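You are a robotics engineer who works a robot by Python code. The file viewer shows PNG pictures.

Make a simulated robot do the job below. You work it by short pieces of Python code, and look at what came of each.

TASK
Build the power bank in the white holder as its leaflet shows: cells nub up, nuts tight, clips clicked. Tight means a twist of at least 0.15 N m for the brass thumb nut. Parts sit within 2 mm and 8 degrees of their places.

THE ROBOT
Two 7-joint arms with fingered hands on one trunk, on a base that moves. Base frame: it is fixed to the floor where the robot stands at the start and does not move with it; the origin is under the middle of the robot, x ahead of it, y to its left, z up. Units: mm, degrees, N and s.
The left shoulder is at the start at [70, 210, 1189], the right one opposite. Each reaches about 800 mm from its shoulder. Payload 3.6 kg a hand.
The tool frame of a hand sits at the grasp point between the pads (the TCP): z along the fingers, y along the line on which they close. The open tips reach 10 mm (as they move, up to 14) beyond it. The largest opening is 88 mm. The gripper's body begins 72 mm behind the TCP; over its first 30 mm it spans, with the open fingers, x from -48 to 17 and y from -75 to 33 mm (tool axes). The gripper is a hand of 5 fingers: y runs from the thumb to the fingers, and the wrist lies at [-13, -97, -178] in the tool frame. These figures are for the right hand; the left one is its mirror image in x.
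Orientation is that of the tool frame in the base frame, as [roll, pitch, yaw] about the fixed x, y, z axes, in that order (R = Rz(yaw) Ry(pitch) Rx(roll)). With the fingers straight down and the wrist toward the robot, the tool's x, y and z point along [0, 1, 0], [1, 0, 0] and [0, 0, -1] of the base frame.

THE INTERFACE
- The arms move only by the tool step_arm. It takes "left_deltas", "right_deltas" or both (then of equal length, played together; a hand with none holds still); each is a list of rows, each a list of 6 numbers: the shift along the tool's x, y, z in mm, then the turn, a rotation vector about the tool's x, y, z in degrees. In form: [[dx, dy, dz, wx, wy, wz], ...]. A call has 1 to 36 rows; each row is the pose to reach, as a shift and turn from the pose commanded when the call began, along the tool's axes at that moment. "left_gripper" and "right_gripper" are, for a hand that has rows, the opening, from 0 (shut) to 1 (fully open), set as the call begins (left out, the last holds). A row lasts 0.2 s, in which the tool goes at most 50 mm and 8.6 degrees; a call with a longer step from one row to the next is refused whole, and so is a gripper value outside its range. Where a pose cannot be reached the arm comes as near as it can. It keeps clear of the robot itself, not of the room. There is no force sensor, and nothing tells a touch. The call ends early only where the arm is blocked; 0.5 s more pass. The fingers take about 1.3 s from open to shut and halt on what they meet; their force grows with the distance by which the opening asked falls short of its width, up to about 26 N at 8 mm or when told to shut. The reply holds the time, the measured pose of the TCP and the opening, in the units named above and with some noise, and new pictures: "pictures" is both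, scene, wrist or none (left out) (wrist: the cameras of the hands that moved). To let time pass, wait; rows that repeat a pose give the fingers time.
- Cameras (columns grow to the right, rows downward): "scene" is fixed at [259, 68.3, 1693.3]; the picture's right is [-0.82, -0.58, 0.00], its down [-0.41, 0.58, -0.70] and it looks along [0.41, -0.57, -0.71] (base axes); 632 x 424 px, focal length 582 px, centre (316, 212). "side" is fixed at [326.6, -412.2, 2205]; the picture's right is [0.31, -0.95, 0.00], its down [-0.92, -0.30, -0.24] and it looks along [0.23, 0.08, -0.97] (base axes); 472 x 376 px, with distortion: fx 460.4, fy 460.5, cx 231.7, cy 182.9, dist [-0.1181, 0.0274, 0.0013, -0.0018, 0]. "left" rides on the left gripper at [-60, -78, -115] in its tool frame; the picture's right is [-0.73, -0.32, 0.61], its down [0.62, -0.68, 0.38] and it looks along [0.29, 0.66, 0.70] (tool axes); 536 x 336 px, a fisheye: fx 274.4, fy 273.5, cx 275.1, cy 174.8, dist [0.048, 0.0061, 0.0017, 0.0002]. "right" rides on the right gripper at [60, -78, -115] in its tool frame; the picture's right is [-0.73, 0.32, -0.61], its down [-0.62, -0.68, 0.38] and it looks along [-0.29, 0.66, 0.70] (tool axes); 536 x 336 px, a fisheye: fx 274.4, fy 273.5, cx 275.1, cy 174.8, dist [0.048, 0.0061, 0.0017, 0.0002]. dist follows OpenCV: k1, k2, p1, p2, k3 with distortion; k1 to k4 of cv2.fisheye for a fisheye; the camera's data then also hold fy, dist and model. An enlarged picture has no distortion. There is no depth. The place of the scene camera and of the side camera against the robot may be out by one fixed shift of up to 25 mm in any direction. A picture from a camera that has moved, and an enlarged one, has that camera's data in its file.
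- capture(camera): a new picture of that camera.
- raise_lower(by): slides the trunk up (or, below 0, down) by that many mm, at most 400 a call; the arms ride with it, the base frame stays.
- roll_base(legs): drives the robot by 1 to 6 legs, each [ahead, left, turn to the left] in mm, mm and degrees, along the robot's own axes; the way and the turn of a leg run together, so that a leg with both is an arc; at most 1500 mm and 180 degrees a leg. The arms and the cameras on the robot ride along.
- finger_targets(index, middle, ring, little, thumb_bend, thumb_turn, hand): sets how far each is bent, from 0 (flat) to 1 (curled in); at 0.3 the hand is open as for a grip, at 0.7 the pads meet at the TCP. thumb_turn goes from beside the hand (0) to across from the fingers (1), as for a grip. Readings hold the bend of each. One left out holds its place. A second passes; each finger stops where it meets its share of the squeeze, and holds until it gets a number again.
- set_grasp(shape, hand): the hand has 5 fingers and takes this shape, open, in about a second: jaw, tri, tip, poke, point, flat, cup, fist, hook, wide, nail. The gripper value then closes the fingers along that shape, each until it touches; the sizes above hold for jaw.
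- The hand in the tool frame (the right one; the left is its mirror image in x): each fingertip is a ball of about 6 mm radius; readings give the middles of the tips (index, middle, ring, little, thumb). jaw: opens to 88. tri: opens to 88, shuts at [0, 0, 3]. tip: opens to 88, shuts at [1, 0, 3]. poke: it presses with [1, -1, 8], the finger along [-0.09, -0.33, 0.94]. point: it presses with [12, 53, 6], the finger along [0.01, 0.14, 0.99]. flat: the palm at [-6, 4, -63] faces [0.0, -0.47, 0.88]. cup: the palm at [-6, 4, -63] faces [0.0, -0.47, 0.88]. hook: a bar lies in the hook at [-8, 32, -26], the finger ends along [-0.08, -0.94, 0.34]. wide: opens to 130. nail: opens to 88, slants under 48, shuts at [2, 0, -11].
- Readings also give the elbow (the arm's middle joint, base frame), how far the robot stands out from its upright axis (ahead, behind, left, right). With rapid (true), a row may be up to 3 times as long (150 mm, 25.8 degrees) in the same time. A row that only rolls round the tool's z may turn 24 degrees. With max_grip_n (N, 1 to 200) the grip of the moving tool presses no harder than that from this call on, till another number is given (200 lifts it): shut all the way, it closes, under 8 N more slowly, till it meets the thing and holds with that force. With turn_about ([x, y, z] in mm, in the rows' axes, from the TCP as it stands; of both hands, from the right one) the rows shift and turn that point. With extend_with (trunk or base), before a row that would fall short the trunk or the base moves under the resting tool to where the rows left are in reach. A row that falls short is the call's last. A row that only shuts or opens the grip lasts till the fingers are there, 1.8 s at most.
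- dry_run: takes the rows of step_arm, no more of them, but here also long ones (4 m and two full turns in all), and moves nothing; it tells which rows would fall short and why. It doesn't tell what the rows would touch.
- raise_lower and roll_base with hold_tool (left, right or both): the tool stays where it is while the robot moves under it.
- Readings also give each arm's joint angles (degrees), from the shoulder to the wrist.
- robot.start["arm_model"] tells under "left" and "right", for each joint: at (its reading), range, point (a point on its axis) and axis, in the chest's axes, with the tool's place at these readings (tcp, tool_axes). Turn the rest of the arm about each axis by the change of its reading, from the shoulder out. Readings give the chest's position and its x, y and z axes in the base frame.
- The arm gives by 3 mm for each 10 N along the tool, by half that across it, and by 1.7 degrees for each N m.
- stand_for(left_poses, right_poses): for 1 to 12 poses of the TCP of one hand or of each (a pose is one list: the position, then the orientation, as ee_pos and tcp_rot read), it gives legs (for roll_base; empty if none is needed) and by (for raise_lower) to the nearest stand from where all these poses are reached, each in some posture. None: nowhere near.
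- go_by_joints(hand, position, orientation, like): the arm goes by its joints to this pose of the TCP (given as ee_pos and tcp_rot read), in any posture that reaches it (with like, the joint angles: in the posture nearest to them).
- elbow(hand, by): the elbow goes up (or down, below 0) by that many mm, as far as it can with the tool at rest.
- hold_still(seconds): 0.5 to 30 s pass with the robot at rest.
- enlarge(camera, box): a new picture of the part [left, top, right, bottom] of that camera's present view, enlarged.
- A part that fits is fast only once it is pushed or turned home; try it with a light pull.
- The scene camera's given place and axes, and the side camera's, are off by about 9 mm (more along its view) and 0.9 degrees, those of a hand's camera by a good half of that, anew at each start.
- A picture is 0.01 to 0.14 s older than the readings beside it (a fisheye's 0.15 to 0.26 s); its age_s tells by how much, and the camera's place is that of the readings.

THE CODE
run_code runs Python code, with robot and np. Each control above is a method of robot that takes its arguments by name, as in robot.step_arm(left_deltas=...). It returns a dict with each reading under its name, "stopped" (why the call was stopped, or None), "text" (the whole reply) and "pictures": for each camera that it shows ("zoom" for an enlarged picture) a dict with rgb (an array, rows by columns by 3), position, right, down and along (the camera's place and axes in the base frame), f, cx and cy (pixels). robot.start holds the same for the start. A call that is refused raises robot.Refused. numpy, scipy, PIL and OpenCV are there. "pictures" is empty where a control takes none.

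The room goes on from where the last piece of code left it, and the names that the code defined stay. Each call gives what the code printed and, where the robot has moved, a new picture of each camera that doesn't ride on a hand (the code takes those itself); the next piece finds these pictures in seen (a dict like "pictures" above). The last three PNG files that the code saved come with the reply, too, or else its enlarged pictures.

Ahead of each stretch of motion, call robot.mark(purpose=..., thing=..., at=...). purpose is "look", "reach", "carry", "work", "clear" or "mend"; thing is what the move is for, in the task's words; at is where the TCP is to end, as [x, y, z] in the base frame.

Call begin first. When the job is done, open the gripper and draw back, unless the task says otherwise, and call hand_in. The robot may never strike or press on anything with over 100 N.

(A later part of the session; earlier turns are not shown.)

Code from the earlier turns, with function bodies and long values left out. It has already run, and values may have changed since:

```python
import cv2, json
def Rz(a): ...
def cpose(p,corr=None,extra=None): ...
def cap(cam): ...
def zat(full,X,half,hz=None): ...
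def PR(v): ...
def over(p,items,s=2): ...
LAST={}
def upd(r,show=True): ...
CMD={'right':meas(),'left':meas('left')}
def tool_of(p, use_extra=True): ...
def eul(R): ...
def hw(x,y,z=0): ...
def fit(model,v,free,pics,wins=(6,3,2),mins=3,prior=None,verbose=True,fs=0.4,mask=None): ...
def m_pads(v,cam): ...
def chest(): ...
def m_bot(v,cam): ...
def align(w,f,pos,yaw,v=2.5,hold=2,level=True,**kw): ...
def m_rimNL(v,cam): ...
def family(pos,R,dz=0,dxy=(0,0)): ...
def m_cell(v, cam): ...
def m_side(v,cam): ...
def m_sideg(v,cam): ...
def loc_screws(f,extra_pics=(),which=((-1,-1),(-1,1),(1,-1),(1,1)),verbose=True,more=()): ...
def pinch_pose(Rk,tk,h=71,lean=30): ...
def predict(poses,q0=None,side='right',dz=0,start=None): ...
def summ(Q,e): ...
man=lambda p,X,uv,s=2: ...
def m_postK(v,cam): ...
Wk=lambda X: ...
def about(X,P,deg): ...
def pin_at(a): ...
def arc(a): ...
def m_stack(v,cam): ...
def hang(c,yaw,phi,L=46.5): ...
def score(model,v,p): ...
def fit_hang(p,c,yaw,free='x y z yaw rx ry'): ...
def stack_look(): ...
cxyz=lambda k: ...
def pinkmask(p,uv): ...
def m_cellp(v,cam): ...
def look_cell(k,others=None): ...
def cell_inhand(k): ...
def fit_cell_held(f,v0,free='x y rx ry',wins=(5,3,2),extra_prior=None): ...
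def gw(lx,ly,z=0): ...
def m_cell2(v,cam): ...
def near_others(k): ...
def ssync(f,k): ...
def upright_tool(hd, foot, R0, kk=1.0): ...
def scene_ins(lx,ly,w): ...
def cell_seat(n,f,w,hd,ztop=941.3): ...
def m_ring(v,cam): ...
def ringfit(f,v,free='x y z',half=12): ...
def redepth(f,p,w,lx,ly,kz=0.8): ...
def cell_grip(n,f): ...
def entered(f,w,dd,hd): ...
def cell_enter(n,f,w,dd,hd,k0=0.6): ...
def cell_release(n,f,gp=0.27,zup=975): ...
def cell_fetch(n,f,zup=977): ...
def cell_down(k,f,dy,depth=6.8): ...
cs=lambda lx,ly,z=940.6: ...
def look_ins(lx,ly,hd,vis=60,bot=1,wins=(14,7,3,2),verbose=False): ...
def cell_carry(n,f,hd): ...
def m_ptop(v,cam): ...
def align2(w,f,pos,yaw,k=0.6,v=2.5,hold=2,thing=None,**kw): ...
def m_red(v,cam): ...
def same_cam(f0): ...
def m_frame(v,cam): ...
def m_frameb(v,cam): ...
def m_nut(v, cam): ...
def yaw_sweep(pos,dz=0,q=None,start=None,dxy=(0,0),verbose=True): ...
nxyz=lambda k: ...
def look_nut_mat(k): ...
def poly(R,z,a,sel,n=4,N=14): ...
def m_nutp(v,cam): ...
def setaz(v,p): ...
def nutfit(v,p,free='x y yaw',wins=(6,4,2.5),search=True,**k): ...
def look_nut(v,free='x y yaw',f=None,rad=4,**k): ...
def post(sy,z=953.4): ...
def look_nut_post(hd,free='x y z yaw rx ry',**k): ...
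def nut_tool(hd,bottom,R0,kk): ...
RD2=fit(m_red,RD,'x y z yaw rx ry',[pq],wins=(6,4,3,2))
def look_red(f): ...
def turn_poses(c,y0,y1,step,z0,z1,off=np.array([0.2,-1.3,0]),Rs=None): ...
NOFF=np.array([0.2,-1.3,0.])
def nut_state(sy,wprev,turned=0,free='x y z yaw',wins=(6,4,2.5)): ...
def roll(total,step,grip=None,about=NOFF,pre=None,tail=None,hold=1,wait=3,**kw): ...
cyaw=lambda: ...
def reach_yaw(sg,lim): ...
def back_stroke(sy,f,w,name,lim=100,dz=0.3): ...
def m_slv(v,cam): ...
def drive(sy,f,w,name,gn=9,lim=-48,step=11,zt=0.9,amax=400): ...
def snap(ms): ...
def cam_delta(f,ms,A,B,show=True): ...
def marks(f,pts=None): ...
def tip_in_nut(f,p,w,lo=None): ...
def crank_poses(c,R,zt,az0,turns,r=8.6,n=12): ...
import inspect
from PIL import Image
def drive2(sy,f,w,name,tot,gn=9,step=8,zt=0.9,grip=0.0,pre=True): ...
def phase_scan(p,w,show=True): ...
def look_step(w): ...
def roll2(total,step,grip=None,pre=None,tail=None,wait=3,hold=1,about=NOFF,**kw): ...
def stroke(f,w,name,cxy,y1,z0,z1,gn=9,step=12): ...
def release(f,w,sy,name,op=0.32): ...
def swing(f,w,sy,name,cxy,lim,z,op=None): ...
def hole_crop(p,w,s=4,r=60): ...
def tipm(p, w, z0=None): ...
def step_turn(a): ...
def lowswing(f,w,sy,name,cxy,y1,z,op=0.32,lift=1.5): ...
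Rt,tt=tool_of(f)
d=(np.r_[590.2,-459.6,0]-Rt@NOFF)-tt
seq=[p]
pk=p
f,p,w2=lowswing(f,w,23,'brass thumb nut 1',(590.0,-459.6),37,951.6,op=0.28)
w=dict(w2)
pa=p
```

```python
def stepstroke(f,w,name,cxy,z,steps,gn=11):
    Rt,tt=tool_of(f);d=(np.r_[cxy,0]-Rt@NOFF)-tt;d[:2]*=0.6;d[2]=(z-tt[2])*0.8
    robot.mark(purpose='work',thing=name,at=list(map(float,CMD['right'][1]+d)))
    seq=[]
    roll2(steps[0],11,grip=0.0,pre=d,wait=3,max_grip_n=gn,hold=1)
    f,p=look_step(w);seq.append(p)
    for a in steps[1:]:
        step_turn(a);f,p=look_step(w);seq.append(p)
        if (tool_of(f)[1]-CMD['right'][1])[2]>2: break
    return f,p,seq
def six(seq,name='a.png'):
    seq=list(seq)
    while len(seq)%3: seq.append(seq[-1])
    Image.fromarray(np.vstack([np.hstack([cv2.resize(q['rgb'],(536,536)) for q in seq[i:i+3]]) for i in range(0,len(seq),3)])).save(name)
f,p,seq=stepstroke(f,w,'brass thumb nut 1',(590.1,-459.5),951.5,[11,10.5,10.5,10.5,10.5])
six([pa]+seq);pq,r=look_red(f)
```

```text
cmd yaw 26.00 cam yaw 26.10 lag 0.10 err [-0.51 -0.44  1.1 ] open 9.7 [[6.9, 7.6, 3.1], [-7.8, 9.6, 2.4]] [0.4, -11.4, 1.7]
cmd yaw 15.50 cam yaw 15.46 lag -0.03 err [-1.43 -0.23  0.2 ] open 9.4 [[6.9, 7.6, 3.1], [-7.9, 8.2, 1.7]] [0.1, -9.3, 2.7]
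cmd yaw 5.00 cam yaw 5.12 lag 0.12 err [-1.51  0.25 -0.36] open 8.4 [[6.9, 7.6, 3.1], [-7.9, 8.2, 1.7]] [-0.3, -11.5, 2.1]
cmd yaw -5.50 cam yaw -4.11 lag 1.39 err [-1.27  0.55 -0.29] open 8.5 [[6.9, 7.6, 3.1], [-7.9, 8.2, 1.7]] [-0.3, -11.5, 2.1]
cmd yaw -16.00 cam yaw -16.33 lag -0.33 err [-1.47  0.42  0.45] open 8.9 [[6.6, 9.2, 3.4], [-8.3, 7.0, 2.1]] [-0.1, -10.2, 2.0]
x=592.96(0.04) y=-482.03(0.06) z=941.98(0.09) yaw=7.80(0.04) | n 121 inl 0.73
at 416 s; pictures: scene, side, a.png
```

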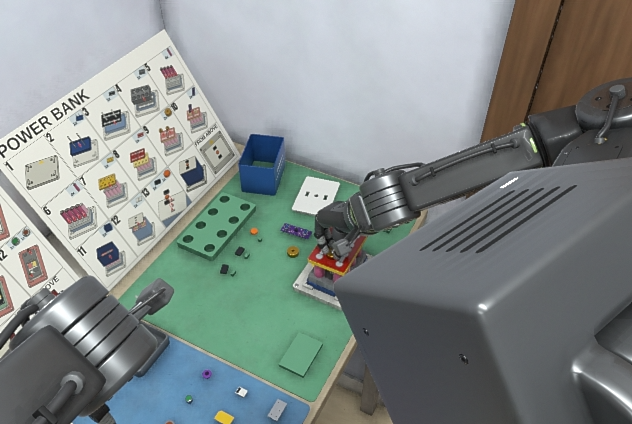

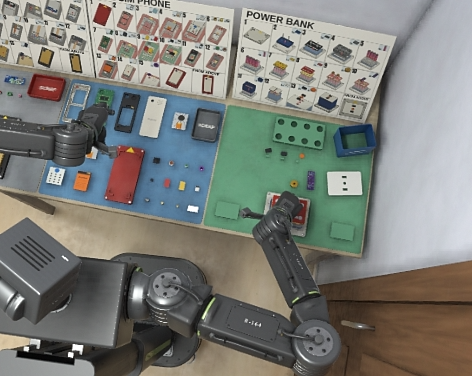

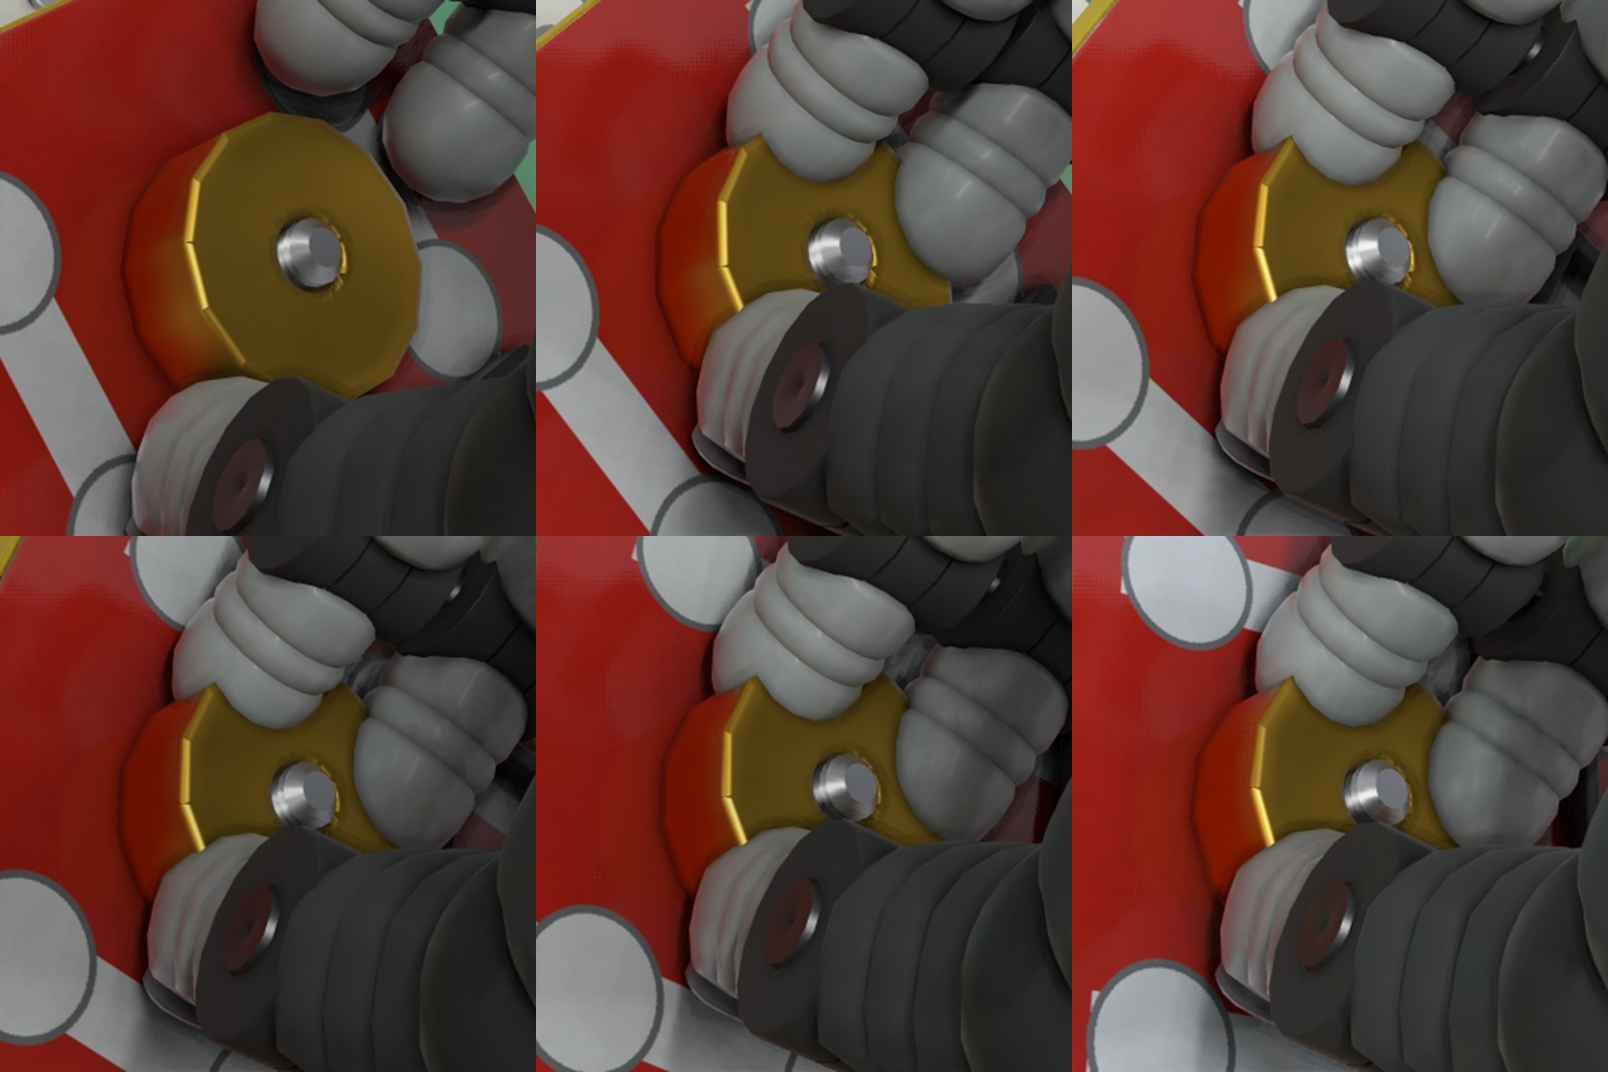

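```python
def release(f,w,sy,name,op=0.30):
    upd(robot.hold_still(seconds=0.5),False);f=cap('right');loc_screws(f,verbose=False);ms=marks(f);A=snap(ms);ya=(eul(tool_of(f)[0])[2]-90+180)%360-180
    robot.mark(purpose='work',thing=name,at=list(map(float,CMD['right'][1])))
    r=robot.step_arm(right_deltas=[[0,0,0,0,0,0]],right_gripper=op);upd(r,False)
    B=snap(ms);e=cam_delta(f,ms,A,B);print('   loaded lag %.2f'%(ya-cyaw()))
    return nut_state(sy,w)+(e,)
TIPH=1.9
f,p,w2,e=release(f,dict(w,yaw=w['yaw']-48,z=951.0),23,'brass thumb nut 1');print(tipm(p,w2));w=dict(w2)
Image.fromarray(np.hstack([pk['rgb'],p['rgb']])).save('a.png')
Image.fromarray(np.hstack([hole_crop(pk,w)[0],hole_crop(p,w2)[0]])).save('b.png')
```

```text
marks 13 turn deg [-0.18 -0.03  0.17] +- 0.004 shift [0.3  0.02 0.69] rms 0.5 => twist -0.097 N m
   loaded lag -0.33
x=589.95(0.05) y=-459.44(0.07) z=951.03(0.10) yaw=-612.72(0.45) | n 64 inl 0.75
   nut in tool [[0.14 0.08 0.99]] open 27.6
   t 418.8 screws 2 tool [ 589.84 -459.55  952.02] yaw -16.16 err [-1.18  0.45  1.05] | tip over nut 1.91 (0.08) q [ 64. 111. -92. 135.  37. -49.  78.]
(np.float64(1.9314055640154493), np.float64(0.05838052493102595), np.float64(2.9709175956222538))
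at 419 s; pictures: scene, side, a.png, b.png
```

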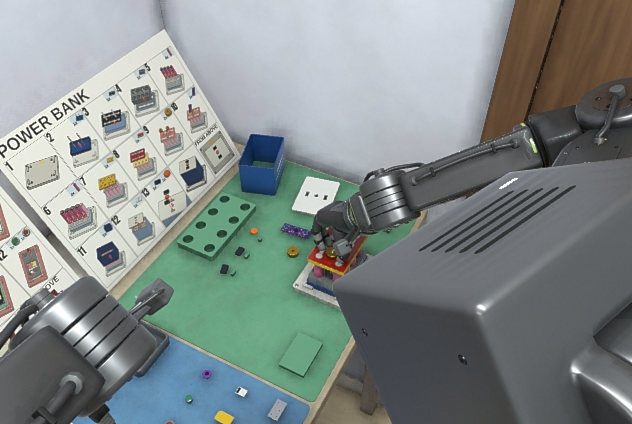

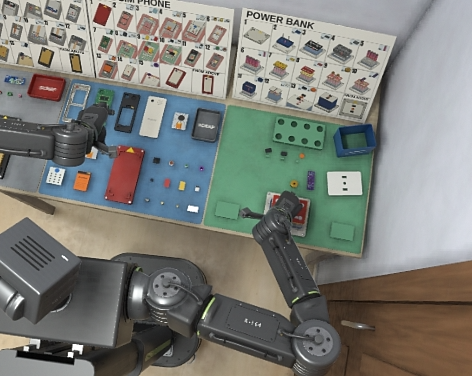

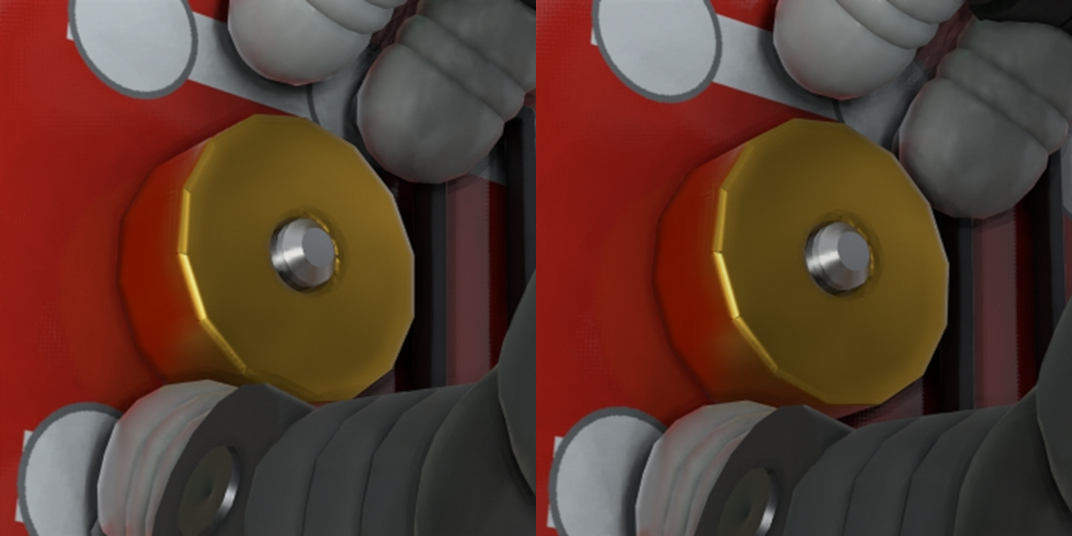

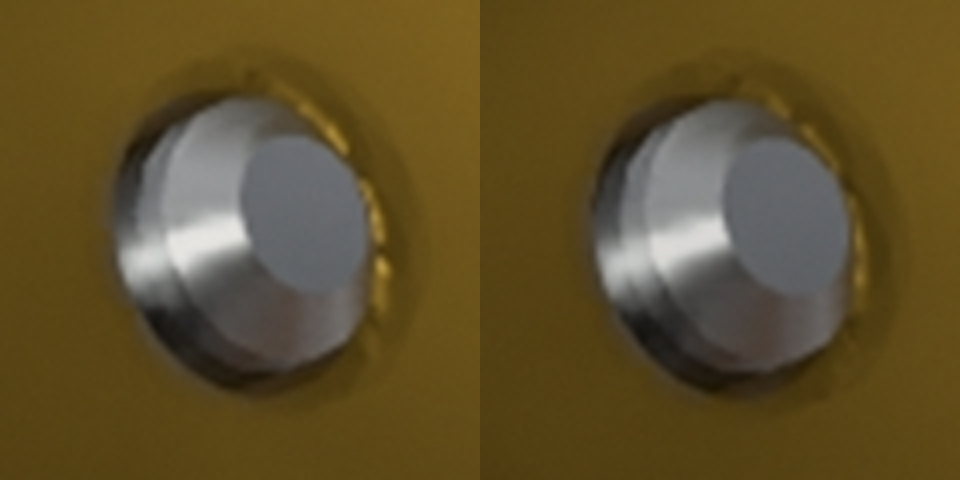

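```python
def cyc(f,w,sy,name,cxy,ya,yb,z,gn=11,op=0.30):
    f,p,w2=lowswing(f,w,sy,name,cxy,ya,z+0.3,op=op,lift=2.2);pa=p;ta=tipm(p,w2)[0];print('  moved on return %.1f tip %.2f'%(w2['yaw']-w['yaw'],ta));w=dict(w2)
    Rt,tt=tool_of(f);d=(np.r_[cxy,0]-Rt@NOFF)-tt;d[:2]*=0.6;d[2]=(z-tt[2])*0.8
    robot.mark(purpose='work',thing=name,at=list(map(float,CMD['right'][1]+d)))
    roll2(ya-yb,9,grip=0.0,pre=d,wait=3,max_grip_n=gn,hold=3)
    f,pb=look_step(w);ms=marks(f);A=snap(ms);pq,rl=look_red(f)
    r=robot.step_arm(right_deltas=[[0,0,0,0,0,0]],right_gripper=op);upd(r,False)
    B=snap(ms);e=cam_delta(f,ms,A,B)
    f,p,w2=nut_state(sy,w,ya-yb-3);print('  turned %.1f tip %.2f'%(w['yaw']-w2['yaw'],tipm(p,w2)[0]))
    six([pa,pb,p]);return f,p,w2
f,p,w=cyc(f,w,23,'brass thumb nut 1',(590.0,-459.5),37,-16,951.4)
```

```text
x=589.23(0.13) y=-459.06(0.02) z=951.37(0.16) yaw=-618.30(0.83) | n 57 inl 0.46
   nut in tool [[ 0.57 -2.81 -0.29]] open 27.3
   t 420.8 screws 2 tool [ 591.81 -457.83  951.09] yaw 36.83 err [0.15 1.25 0.34] | tip over nut 1.97 (0.08) q [ 52. 112. -83. 119. 113. -24. -37.]
  moved on return -5.6 tip 1.93
cmd yaw -16.00 cam yaw -15.94 lag 0.06 err [-1.76  1.48  0.82] open 4.9 [[8.1, 8.6, 2.9], [-9.0, 7.5, 3.3]] [-0.3, -10.1, 2.3]
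x=592.82(0.04) y=-482.21(0.06) z=941.83(0.08) yaw=7.53(0.04) | n 133 inl 0.72
marks 13 turn deg [-0.16 -0.1   0.06] +- 0.004 shift [ 1.35 -0.51 -0.3 ] rms 2.01 => twist -0.034 N m
x=589.94(0.05) y=-459.51(0.06) z=951.01(0.10) yaw=-678.19(0.45) | n 60 inl 0.82
   nut in tool [[-0.01 -0.77  0.52]] open 28.2
   t 427.0 screws 2 tool [ 590.67 -459.71  951.53] yaw -15.87 err [-0.63  1.17  0.54] | tip over nut 1.97 (0.08) q [ 60. 111. -90. 135.  35. -48.  80.]
  turned 59.9 tip 1.95
at 427 s; pictures: scene, side, a.png
```

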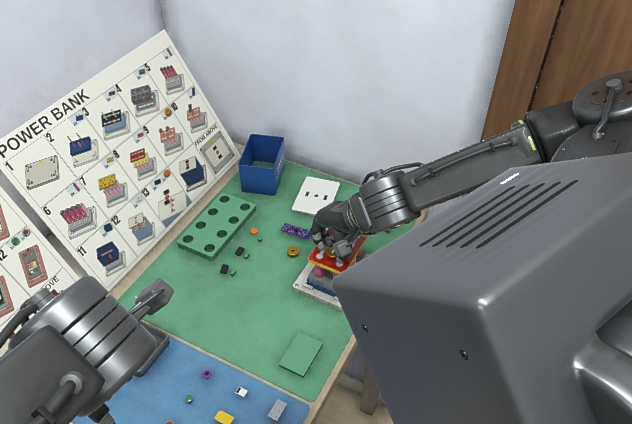

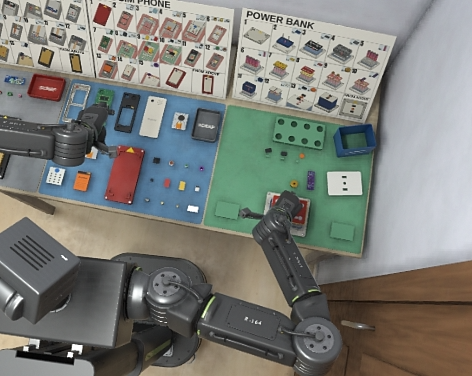

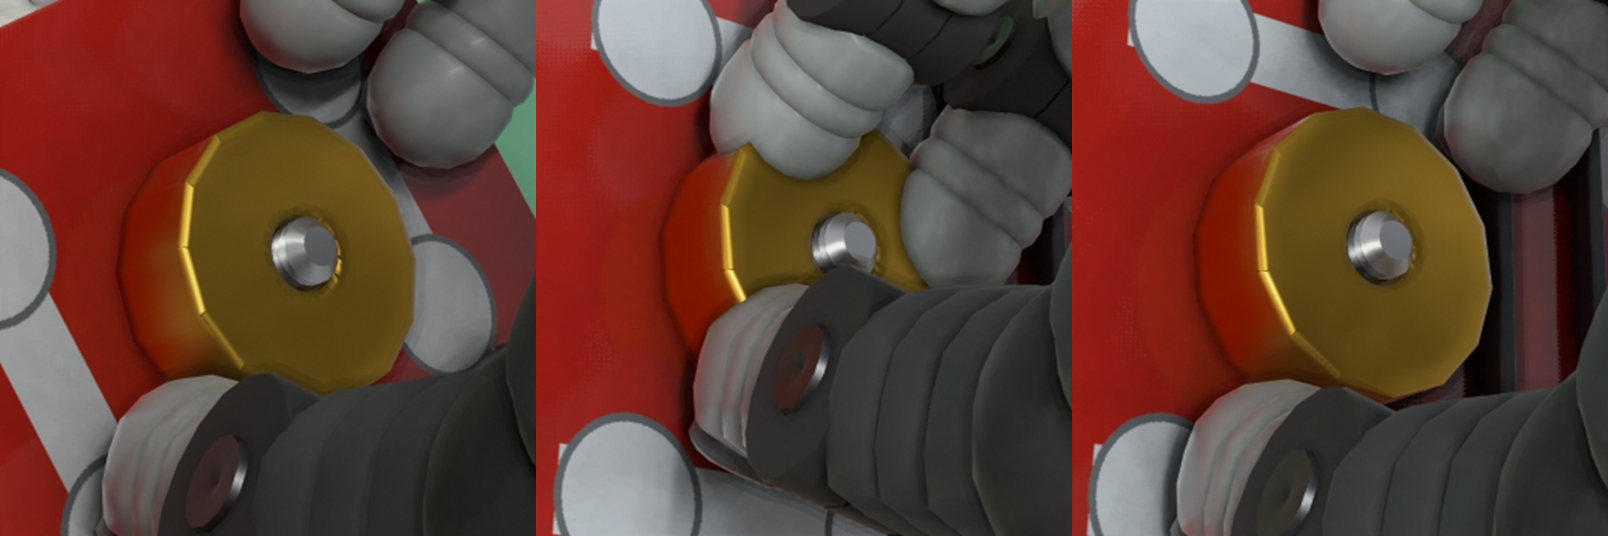

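```python
TIPH=1.95
f,p,w=cyc(f,w,23,'brass thumb nut 1',(590.0,-459.7),38,-17,951.4)
v=fit(m_nutp,w,'x y z h',[p],wins=(3,2));print(v['h'])
Image.fromarray(hole_crop(p,w)[0]).save('b.png')
```

```text
x=590.33(0.08) y=-459.64(0.01) z=950.96(0.09) yaw=-678.26(0.41) | n 60 inl 0.73
   nut in tool [[ 0.19 -0.45  0.78]] open 25.8
   t 429.1 screws 1 tool [ 590.8  -459.51  951.74] yaw 37.88 err [-0.71  0.45  0.63] | tip over nut 2.00 (0.08) q [ 49. 112. -80. 118. 117. -24. -40.]
  moved on return -0.1 tip 1.95
cmd yaw -17.00 cam yaw -17.23 lag -0.23 err [-1.43  1.69  0.91] open 3.4 [[6.9, 5.9, 3.7], [-7.6, 7.1, 3.5]] [-0.7, -11.1, 3.5]
x=592.33(0.04) y=-481.79(0.07) z=941.88(0.09) yaw=7.60(0.04) | n 127 inl 0.64
marks 13 turn deg [-0.18 -0.19  0.1 ] +- 0.004 shift [0.85 0.23 0.06] rms 0.86 => twist -0.057 N m
x=589.98(0.06) y=-459.37(0.07) z=950.80(0.11) yaw=-726.08(0.48) | n 64 inl 0.78
   nut in tool [[-0.74 -1.    0.99]] open 28.2
   t 434.6 screws 2 tool [ 591.15 -458.95  951.81] yaw -17.13 err [-0.61  1.95  0.97] | tip over nut 1.96 (0.01) q [ 58. 110. -88. 135.  35. -49.  82.]
  turned 47.8 tip 1.99
x=590.47(0.11) y=-460.03(0.14) z=950.00(0.18) h=8.86(0.07) | n 63 inl 0.79
8.861618048804372
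at 435 s; pictures: scene, side, a.png, b.png
```

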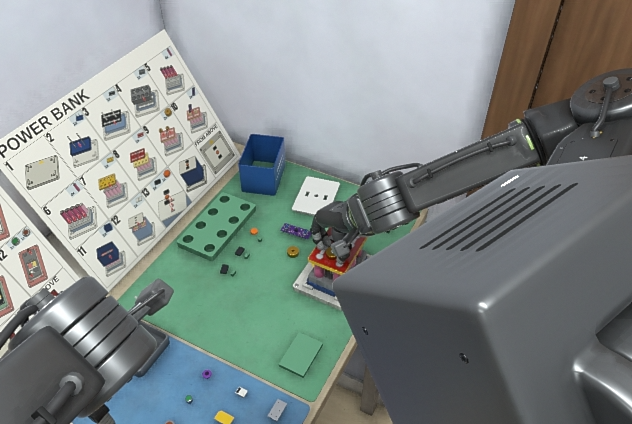

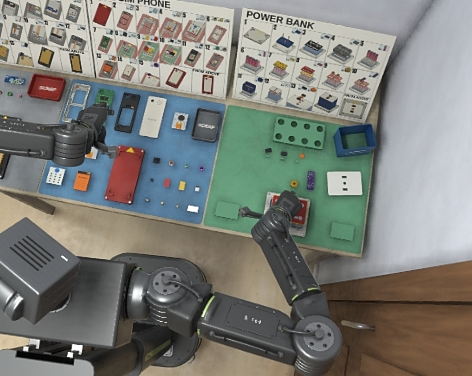

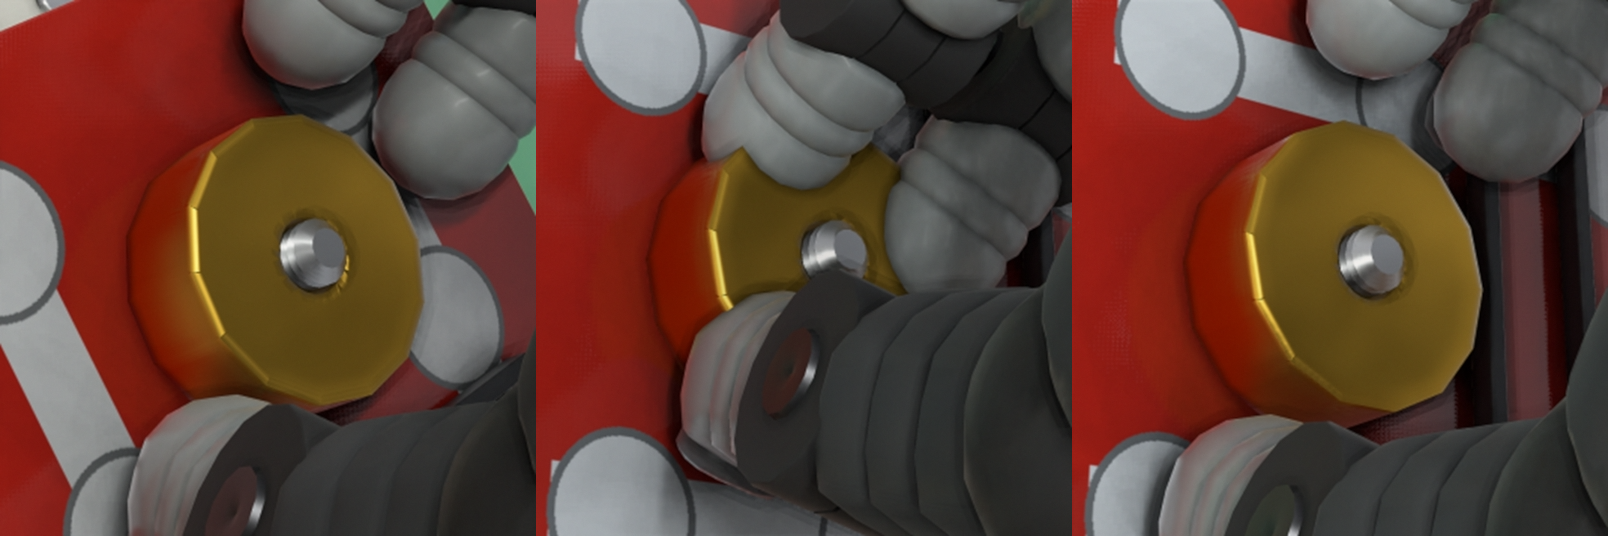

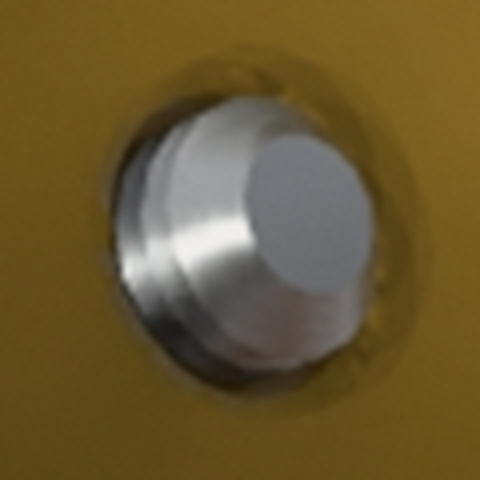

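```python
pk=p
f,p,w2=lowswing(f,w,23,'brass thumb nut 1',(590.0,-459.6),33,951.7,op=0.30,lift=2.0);print('moved on return',w2['yaw']-w['yaw'],tipm(p,w2));w=dict(w2);pa=p
f,p,seq=stepstroke(f,w,'brass thumb nut 1',(590.1,-459.5),951.4,[9,9,9,9,9])
six([pa]+seq);pq,r=look_red(f)
```

```text
x=590.56(0.08) y=-459.40(0.01) z=950.03(0.09) yaw=-725.95(0.41) | n 64 inl 0.78
   nut in tool [[ 0.87 -0.1   1.08]] open 27.1
   t 436.7 screws 2 tool [ 591.11 -460.08  951.11] yaw 32.85 err [-0.69  0.32  0.35] | tip over nut 2.10 (0.08) q [ 40. 114. -75. 120. 113. -18. -32.]
moved on return 0.13377711924158575 (np.float64(2.112806943893588), np.float64(0.010916054062078014), np.float64(3.0023084128012396))
cmd yaw 24.00 cam yaw 23.89 lag -0.11 err [-2.59  0.73  0.71] open 3.7 [[7.2, 8.3, 2.9], [-8.9, 7.0, 3.5]] [-0.8, -10.1, 3.1]
cmd yaw 15.00 cam yaw 14.72 lag -0.28 err [-2.59  0.63  0.83] open 3.8 [[8.0, 9.8, 3.1], [-8.9, 7.0, 3.5]] [-0.3, -10.4, 3.0]
cmd yaw 6.00 cam yaw 5.76 lag -0.24 err [-2.28  0.61  0.16] open 4.8 [[8.0, 9.8, 3.1], [-7.8, 8.4, 2.1]] [-1.6, -10.2, 2.9]
cmd yaw -3.00 cam yaw -3.06 lag -0.06 err [-2.41  0.63  0.64] open 4.8 [[8.0, 9.8, 3.1], [-7.9, 6.7, 2.6]] [-1.6, -10.2, 2.9]
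cmd yaw -12.00 cam yaw -11.99 lag 0.01 err [-1.75  1.25 -0.09] open 4.7 [[8.1, 7.6, 1.5], [-7.9, 6.7, 2.6]] [-2.5, -9.8, 3.4]
x=592.77(0.03) y=-483.09(0.06) z=941.52(0.08) yaw=6.91(0.04) | n 137 inl 0.73
at 452 s; pictures: scene, side, a.png
```

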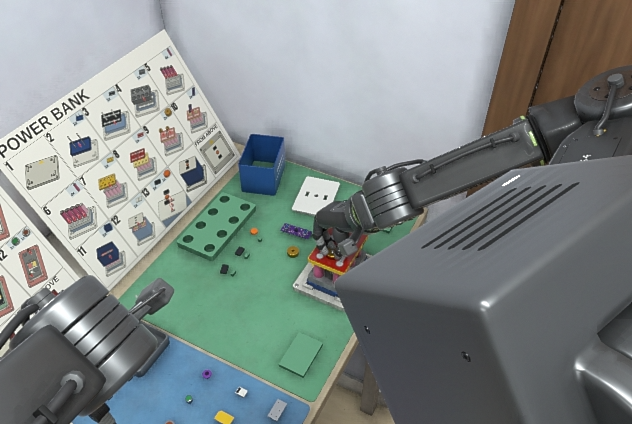

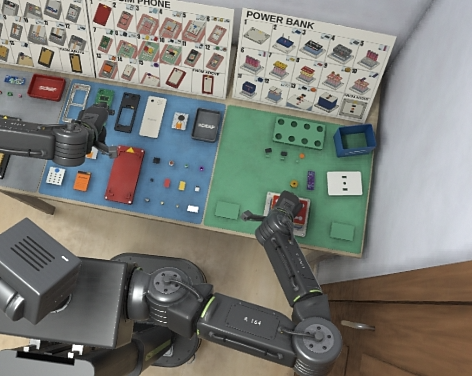

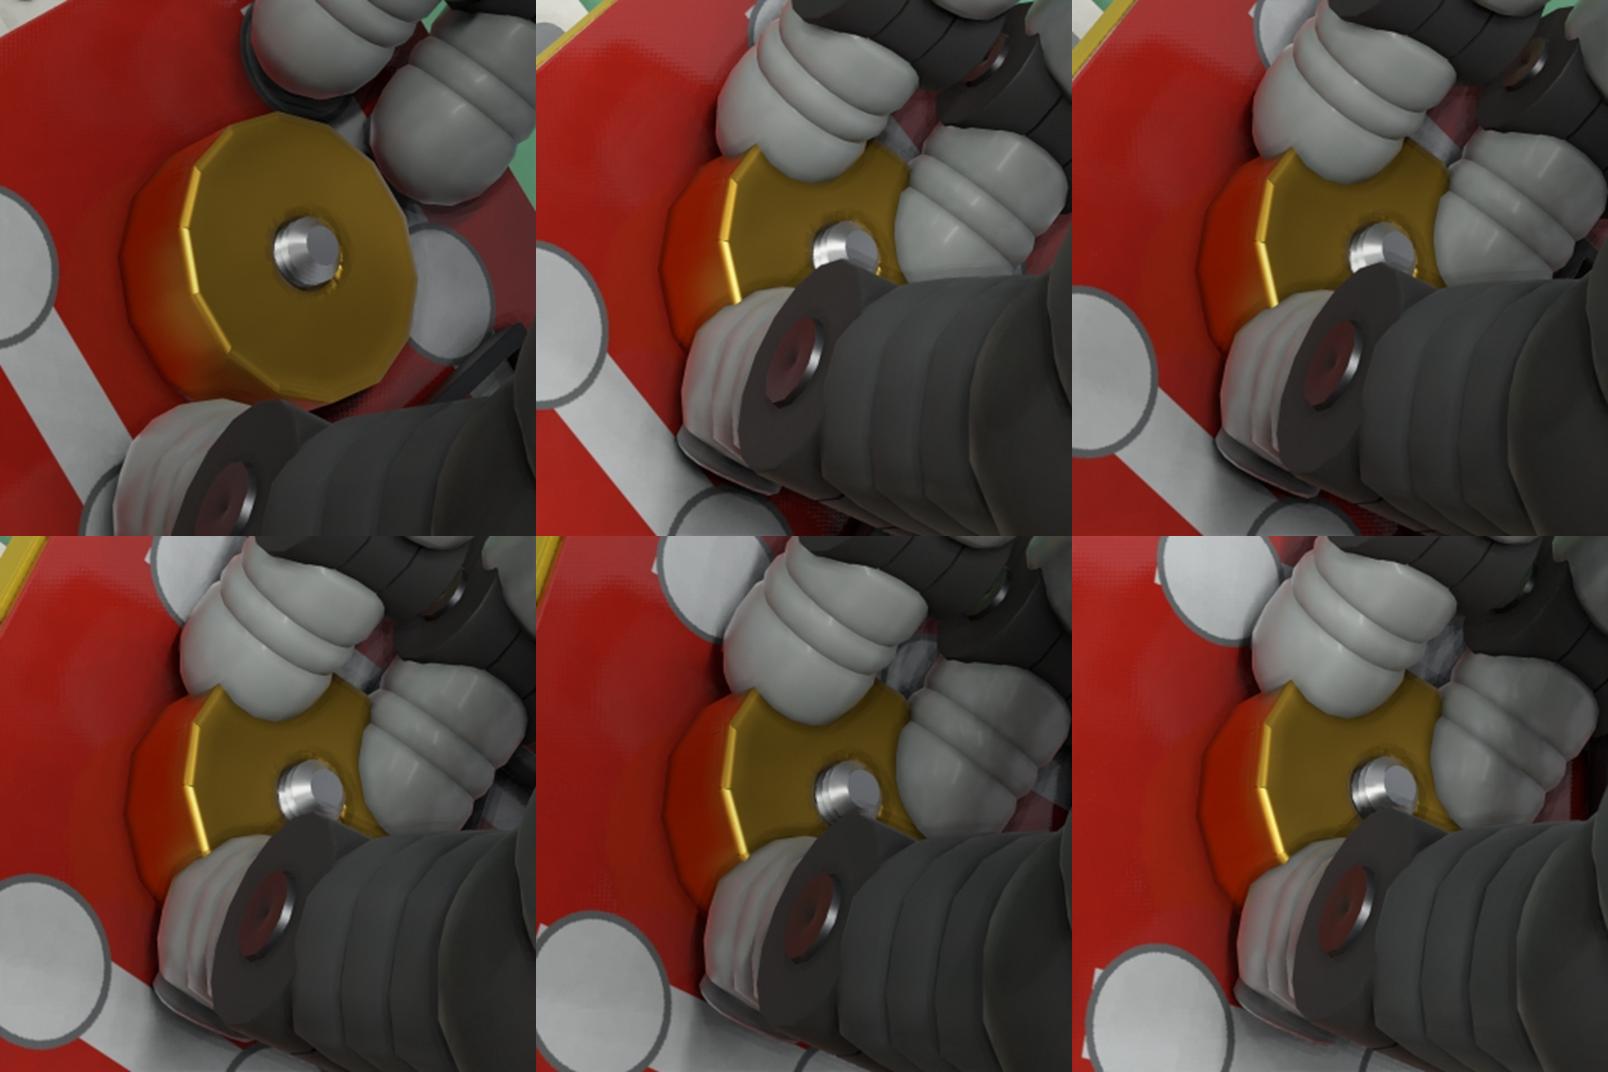

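```python
robot.mark(purpose='work',thing='brass thumb nut 1',at=list(map(float,CMD['right'][1])))
r=robot.step_arm(right_deltas=[[0,0,-1.5,0,0,0]],right_gripper=0.33);upd(r,False);CMD['right']=(CMD['right'][0],CMD['right'][1]+[0,0,1.5])
TIPH=2.1
f,p,w2=nut_state(23,w,38);print('turned %.1f tip %.2f'%(w['yaw']-w2['yaw'],tipm(p,w2)[0]));w=dict(w2)
V1=[p,zat(f,hw(0,23,71),30,5)];V1[1]['extra']=f['extra'];V1.append(look_red(f)[0]);f1=f
Image.fromarray(V1[1]['rgb']).save('a.png')
```

```text
x=590.36(0.05) y=-459.84(0.06) z=950.70(0.09) yaw=-764.01(0.41) | n 62 inl 0.82
   nut in tool [[ 1.13 -1.32  2.28]] open 30.5
   t 453.1 screws 3 tool [ 591.41 -461.22  952.98] yaw -11.90 err [-0.53 -0.48  0.49] | tip over nut 2.16 (0.08) q [ 56. 112. -86. 134.  37. -44.  76.]
turned 38.1 tip 2.07
x=592.54(0.05) y=-483.17(0.05) z=942.03(0.09) yaw=6.30(0.06) | n 120 inl 0.64
at 455 s; pictures: scene, side, a.png
```

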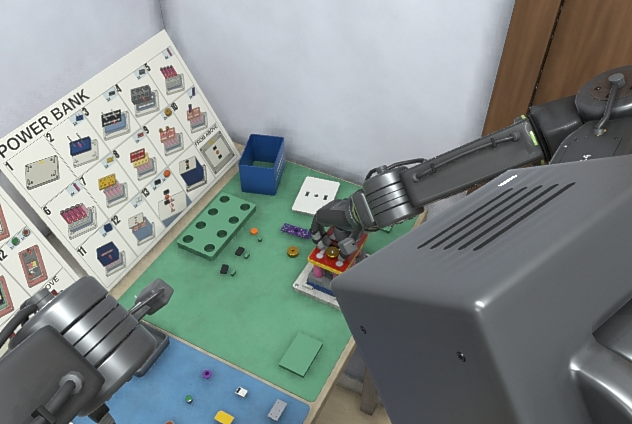

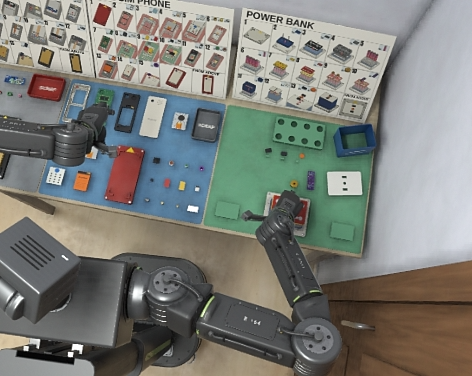

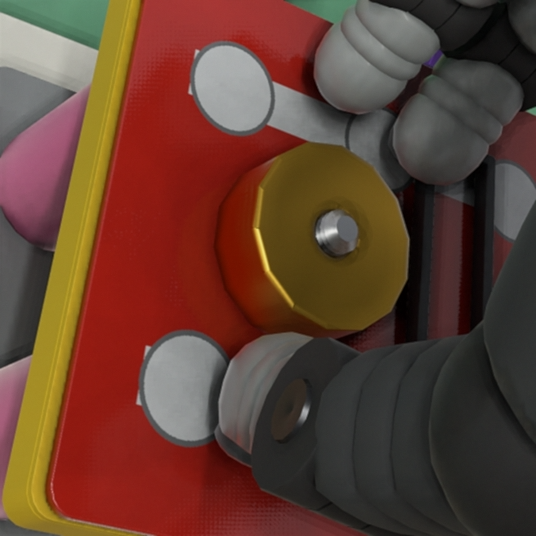

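```python
robot.mark(purpose='work',thing='brass thumb nut 1',at=list(map(float,CMD['right'][1])))
upd(robot.elbow(hand='right',by=-75))
f,p,w2=lowswing(f,w,23,'brass thumb nut 1',(590.2,-459.6),38,952.2,op=0.31,lift=0.5);print('moved on return',w2['yaw']-w['yaw'],tipm(p,w2));w=dict(w2);pa=p
V2=[p,zat(f,hw(0,23,71),30,5)];V2[1]['extra']=f['extra'];V2.append(look_red(f)[0]);f2=f
Image.fromarray(np.hstack([cv2.resize(V1[1]['rgb'],(536,536)),cv2.resize(V2[1]['rgb'],(536,536))])).save('a.png')
```

```text
t 456.6 stop None pos [590.7, -461.0, 952.9] rot [179.7, 0.0, 78.2] open 30.5 q [93.1, 114.6, -112.9, 134.2, 42.2, -53.4, 59.8] elbow [240.4, -585.1, 1205.1] chest z 1222.1
x=590.48(0.07) y=-459.59(0.01) z=950.90(0.09) yaw=-763.84(0.41) | n 63 inl 0.78
   nut in tool [[ 0.43 -1.12  1.59]] open 27.6
   t 459.2 screws 2 tool [ 591.63 -459.24  952.5 ] yaw 37.95 err [-0.24 -0.19  0.55] | tip over nut 2.25 (0.01) q [  87.  113. -106.  118.  100.  -38.  -31.]
moved on return 0.1720420153338864 (np.float64(2.1847668697231484), np.float64(0.004096725760128382), np.float64(3.007668064287974))
x=593.13(0.04) y=-483.02(0.02) z=942.43(0.06) yaw=6.95(0.03) | n 179 inl 0.76
at 461 s; pictures: scene, side, a.png
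```

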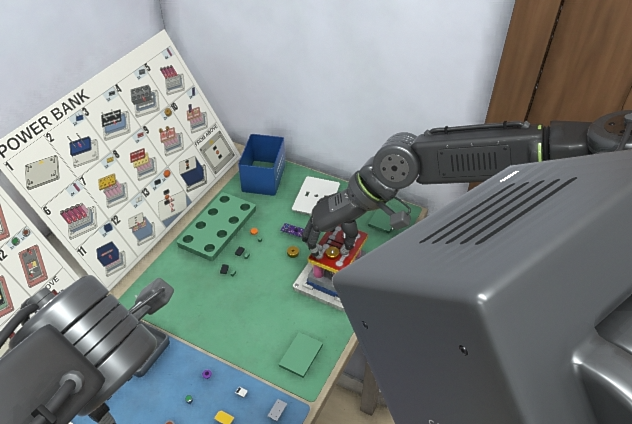

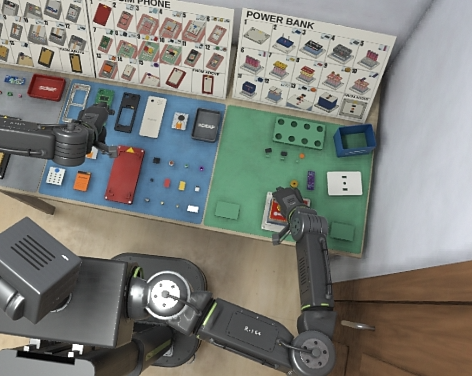

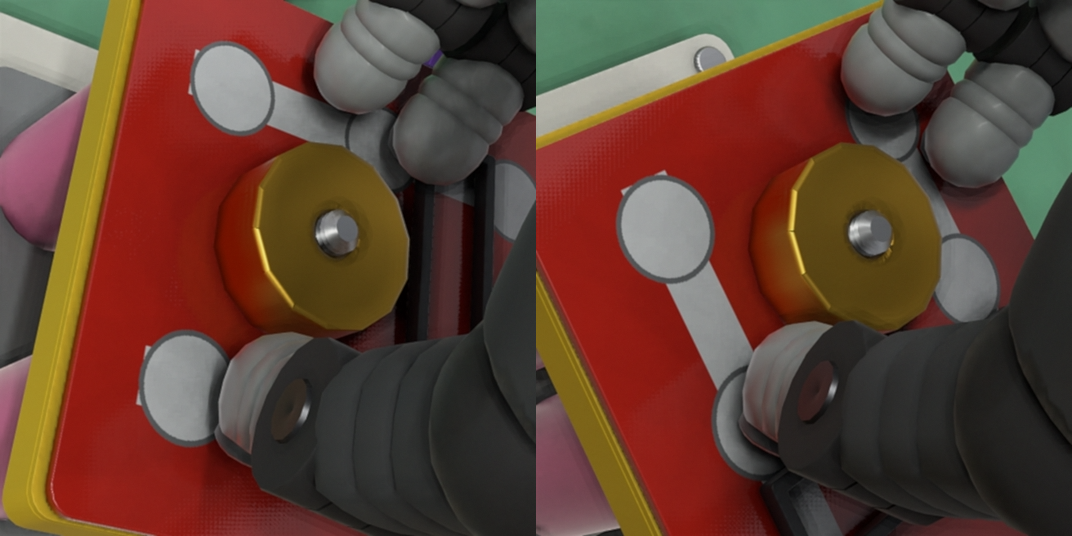

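```python
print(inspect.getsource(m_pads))
def m_nut2(v,cam):
    c=cpose(cam)[1];az=np.degrees(np.arctan2(c[1]-v['y'],c[0]-v['x']))-v['yaw'];return m_nutp(dict(v,az=az,hole=0),cam)
try:
    vn=fit(m_nut2,w,'x y z yaw h R',[V1[0],V2[0]],wins=(5,3,2))
except Exception as e: print(e)
vr=fit(m_pads,dict(RD2,x=592.8,y=-483,z=942.2,yaw=6.6),'x y z yaw',[V1[1],V2[1]],wins=(8,5,3,2))
for V in(V1,V2):
    a=fit(m_pads,vr,'x y z yaw',[V[1]],wins=(6,3,2));b=fit(m_nut2,vn,'x y z yaw',[V[0]],wins=(4,3,2));print('  nut top over plate %.2f'%(b['z']-a['z']), 'nut in plate',(PR(a)[0].T@(np.array([b['x'],b['y'],b['z']])-PR(a)[1])).round(2))
Image.fromarray(np.hstack([cv2.resize(over(V[1],[(m_pads,vr),(m_nut2,vn)]),(1000,1000)) for V in(V1,V2)])).save('a.png')
```

```text
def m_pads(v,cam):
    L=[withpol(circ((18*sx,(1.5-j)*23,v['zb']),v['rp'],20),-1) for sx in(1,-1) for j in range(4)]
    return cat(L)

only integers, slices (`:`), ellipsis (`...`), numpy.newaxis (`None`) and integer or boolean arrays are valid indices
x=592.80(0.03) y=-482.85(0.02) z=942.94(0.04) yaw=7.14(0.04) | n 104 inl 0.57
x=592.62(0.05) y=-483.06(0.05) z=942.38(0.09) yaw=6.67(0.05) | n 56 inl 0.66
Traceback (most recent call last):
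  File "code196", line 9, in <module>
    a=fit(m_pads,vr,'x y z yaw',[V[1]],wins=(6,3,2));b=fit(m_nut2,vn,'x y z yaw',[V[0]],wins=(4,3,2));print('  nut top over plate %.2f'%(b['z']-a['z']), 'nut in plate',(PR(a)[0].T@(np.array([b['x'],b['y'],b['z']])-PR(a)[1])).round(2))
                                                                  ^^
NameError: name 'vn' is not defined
at 461 s; pictures: none, as the robot has not moved
```

```python
AZ={id(V[0]):setaz(w,V[0])['az'] for V in(V1,V2)};AZ.update({id(V[1]):setaz(w,V[0])['az'] for V in(V1,V2)})
def m_nut2(v,cam):
    ks=[k for k in AZ if False]
    return m_nutp(dict(v,az=cam['az_'],hole=0),cam)
for V in(V1,V2):
    for q in V[:2]: q['az_']=setaz(w,V[0])['az']
```

```text
at 461 s; pictures: none, as the robot has not moved
```

```python
CA=[(cpose(V[0])[1],setaz(w,V[0])['az']) for V in(V1,V2)]
def m_nut2(v,cam):
    R,t=PR(v);cw=R@cam+t;az=min(CA,key=lambda c:np.linalg.norm(c[0]-cw))[1];return m_nutp(dict(v,az=az,hole=0),cam)
vn=fit(m_nut2,w,'x y z yaw h R',[V1[0],V2[0]],wins=(5,3,2))
for V in(V1,V2):
    a=fit(m_pads,vr,'x y z yaw',[V[1]],wins=(6,3,2));b=fit(m_nut2,vn,'x y z yaw',[V[0]],wins=(4,3,2));print('  nut top over plate %.2f'%(b['z']-a['z']), 'nut in plate',(PR(a)[0].T@(np.array([b['x'],b['y'],b['z']])-PR(a)[1])).round(2))
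Image.fromarray(np.hstack([cv2.resize(over(V[1],[(m_pads,vr),(m_nut2,vn)]),(1000,1000)) for V in(V1,V2)])).save('a.png')
```

```text
x=590.22(0.02) y=-459.58(0.01) z=951.18(0.03) yaw=-764.08(0.27) h=8.54(0.06) R=11.07(0.02) | n 86 inl 0.67
x=592.62(0.05) y=-483.06(0.05) z=942.38(0.09) yaw=6.67(0.05) | n 56 inl 0.66
x=590.09(0.04) y=-459.54(0.04) z=951.24(0.08) yaw=-764.14(0.34) | n 43 inl 0.95
  nut top over plate 8.86 nut in plate [ 0.22 23.6   9.01]
x=592.90(0.07) y=-482.89(0.02) z=942.82(0.09) yaw=7.06(0.04) | n 56 inl 0.89
x=590.10(0.06) y=-459.59(0.01) z=951.40(0.08) yaw=-763.95(0.33) | n 44 inl 0.84
  nut top over plate 8.58 nut in plate [ 0.08 23.41  8.73]
at 461 s; pictures: a.png
```

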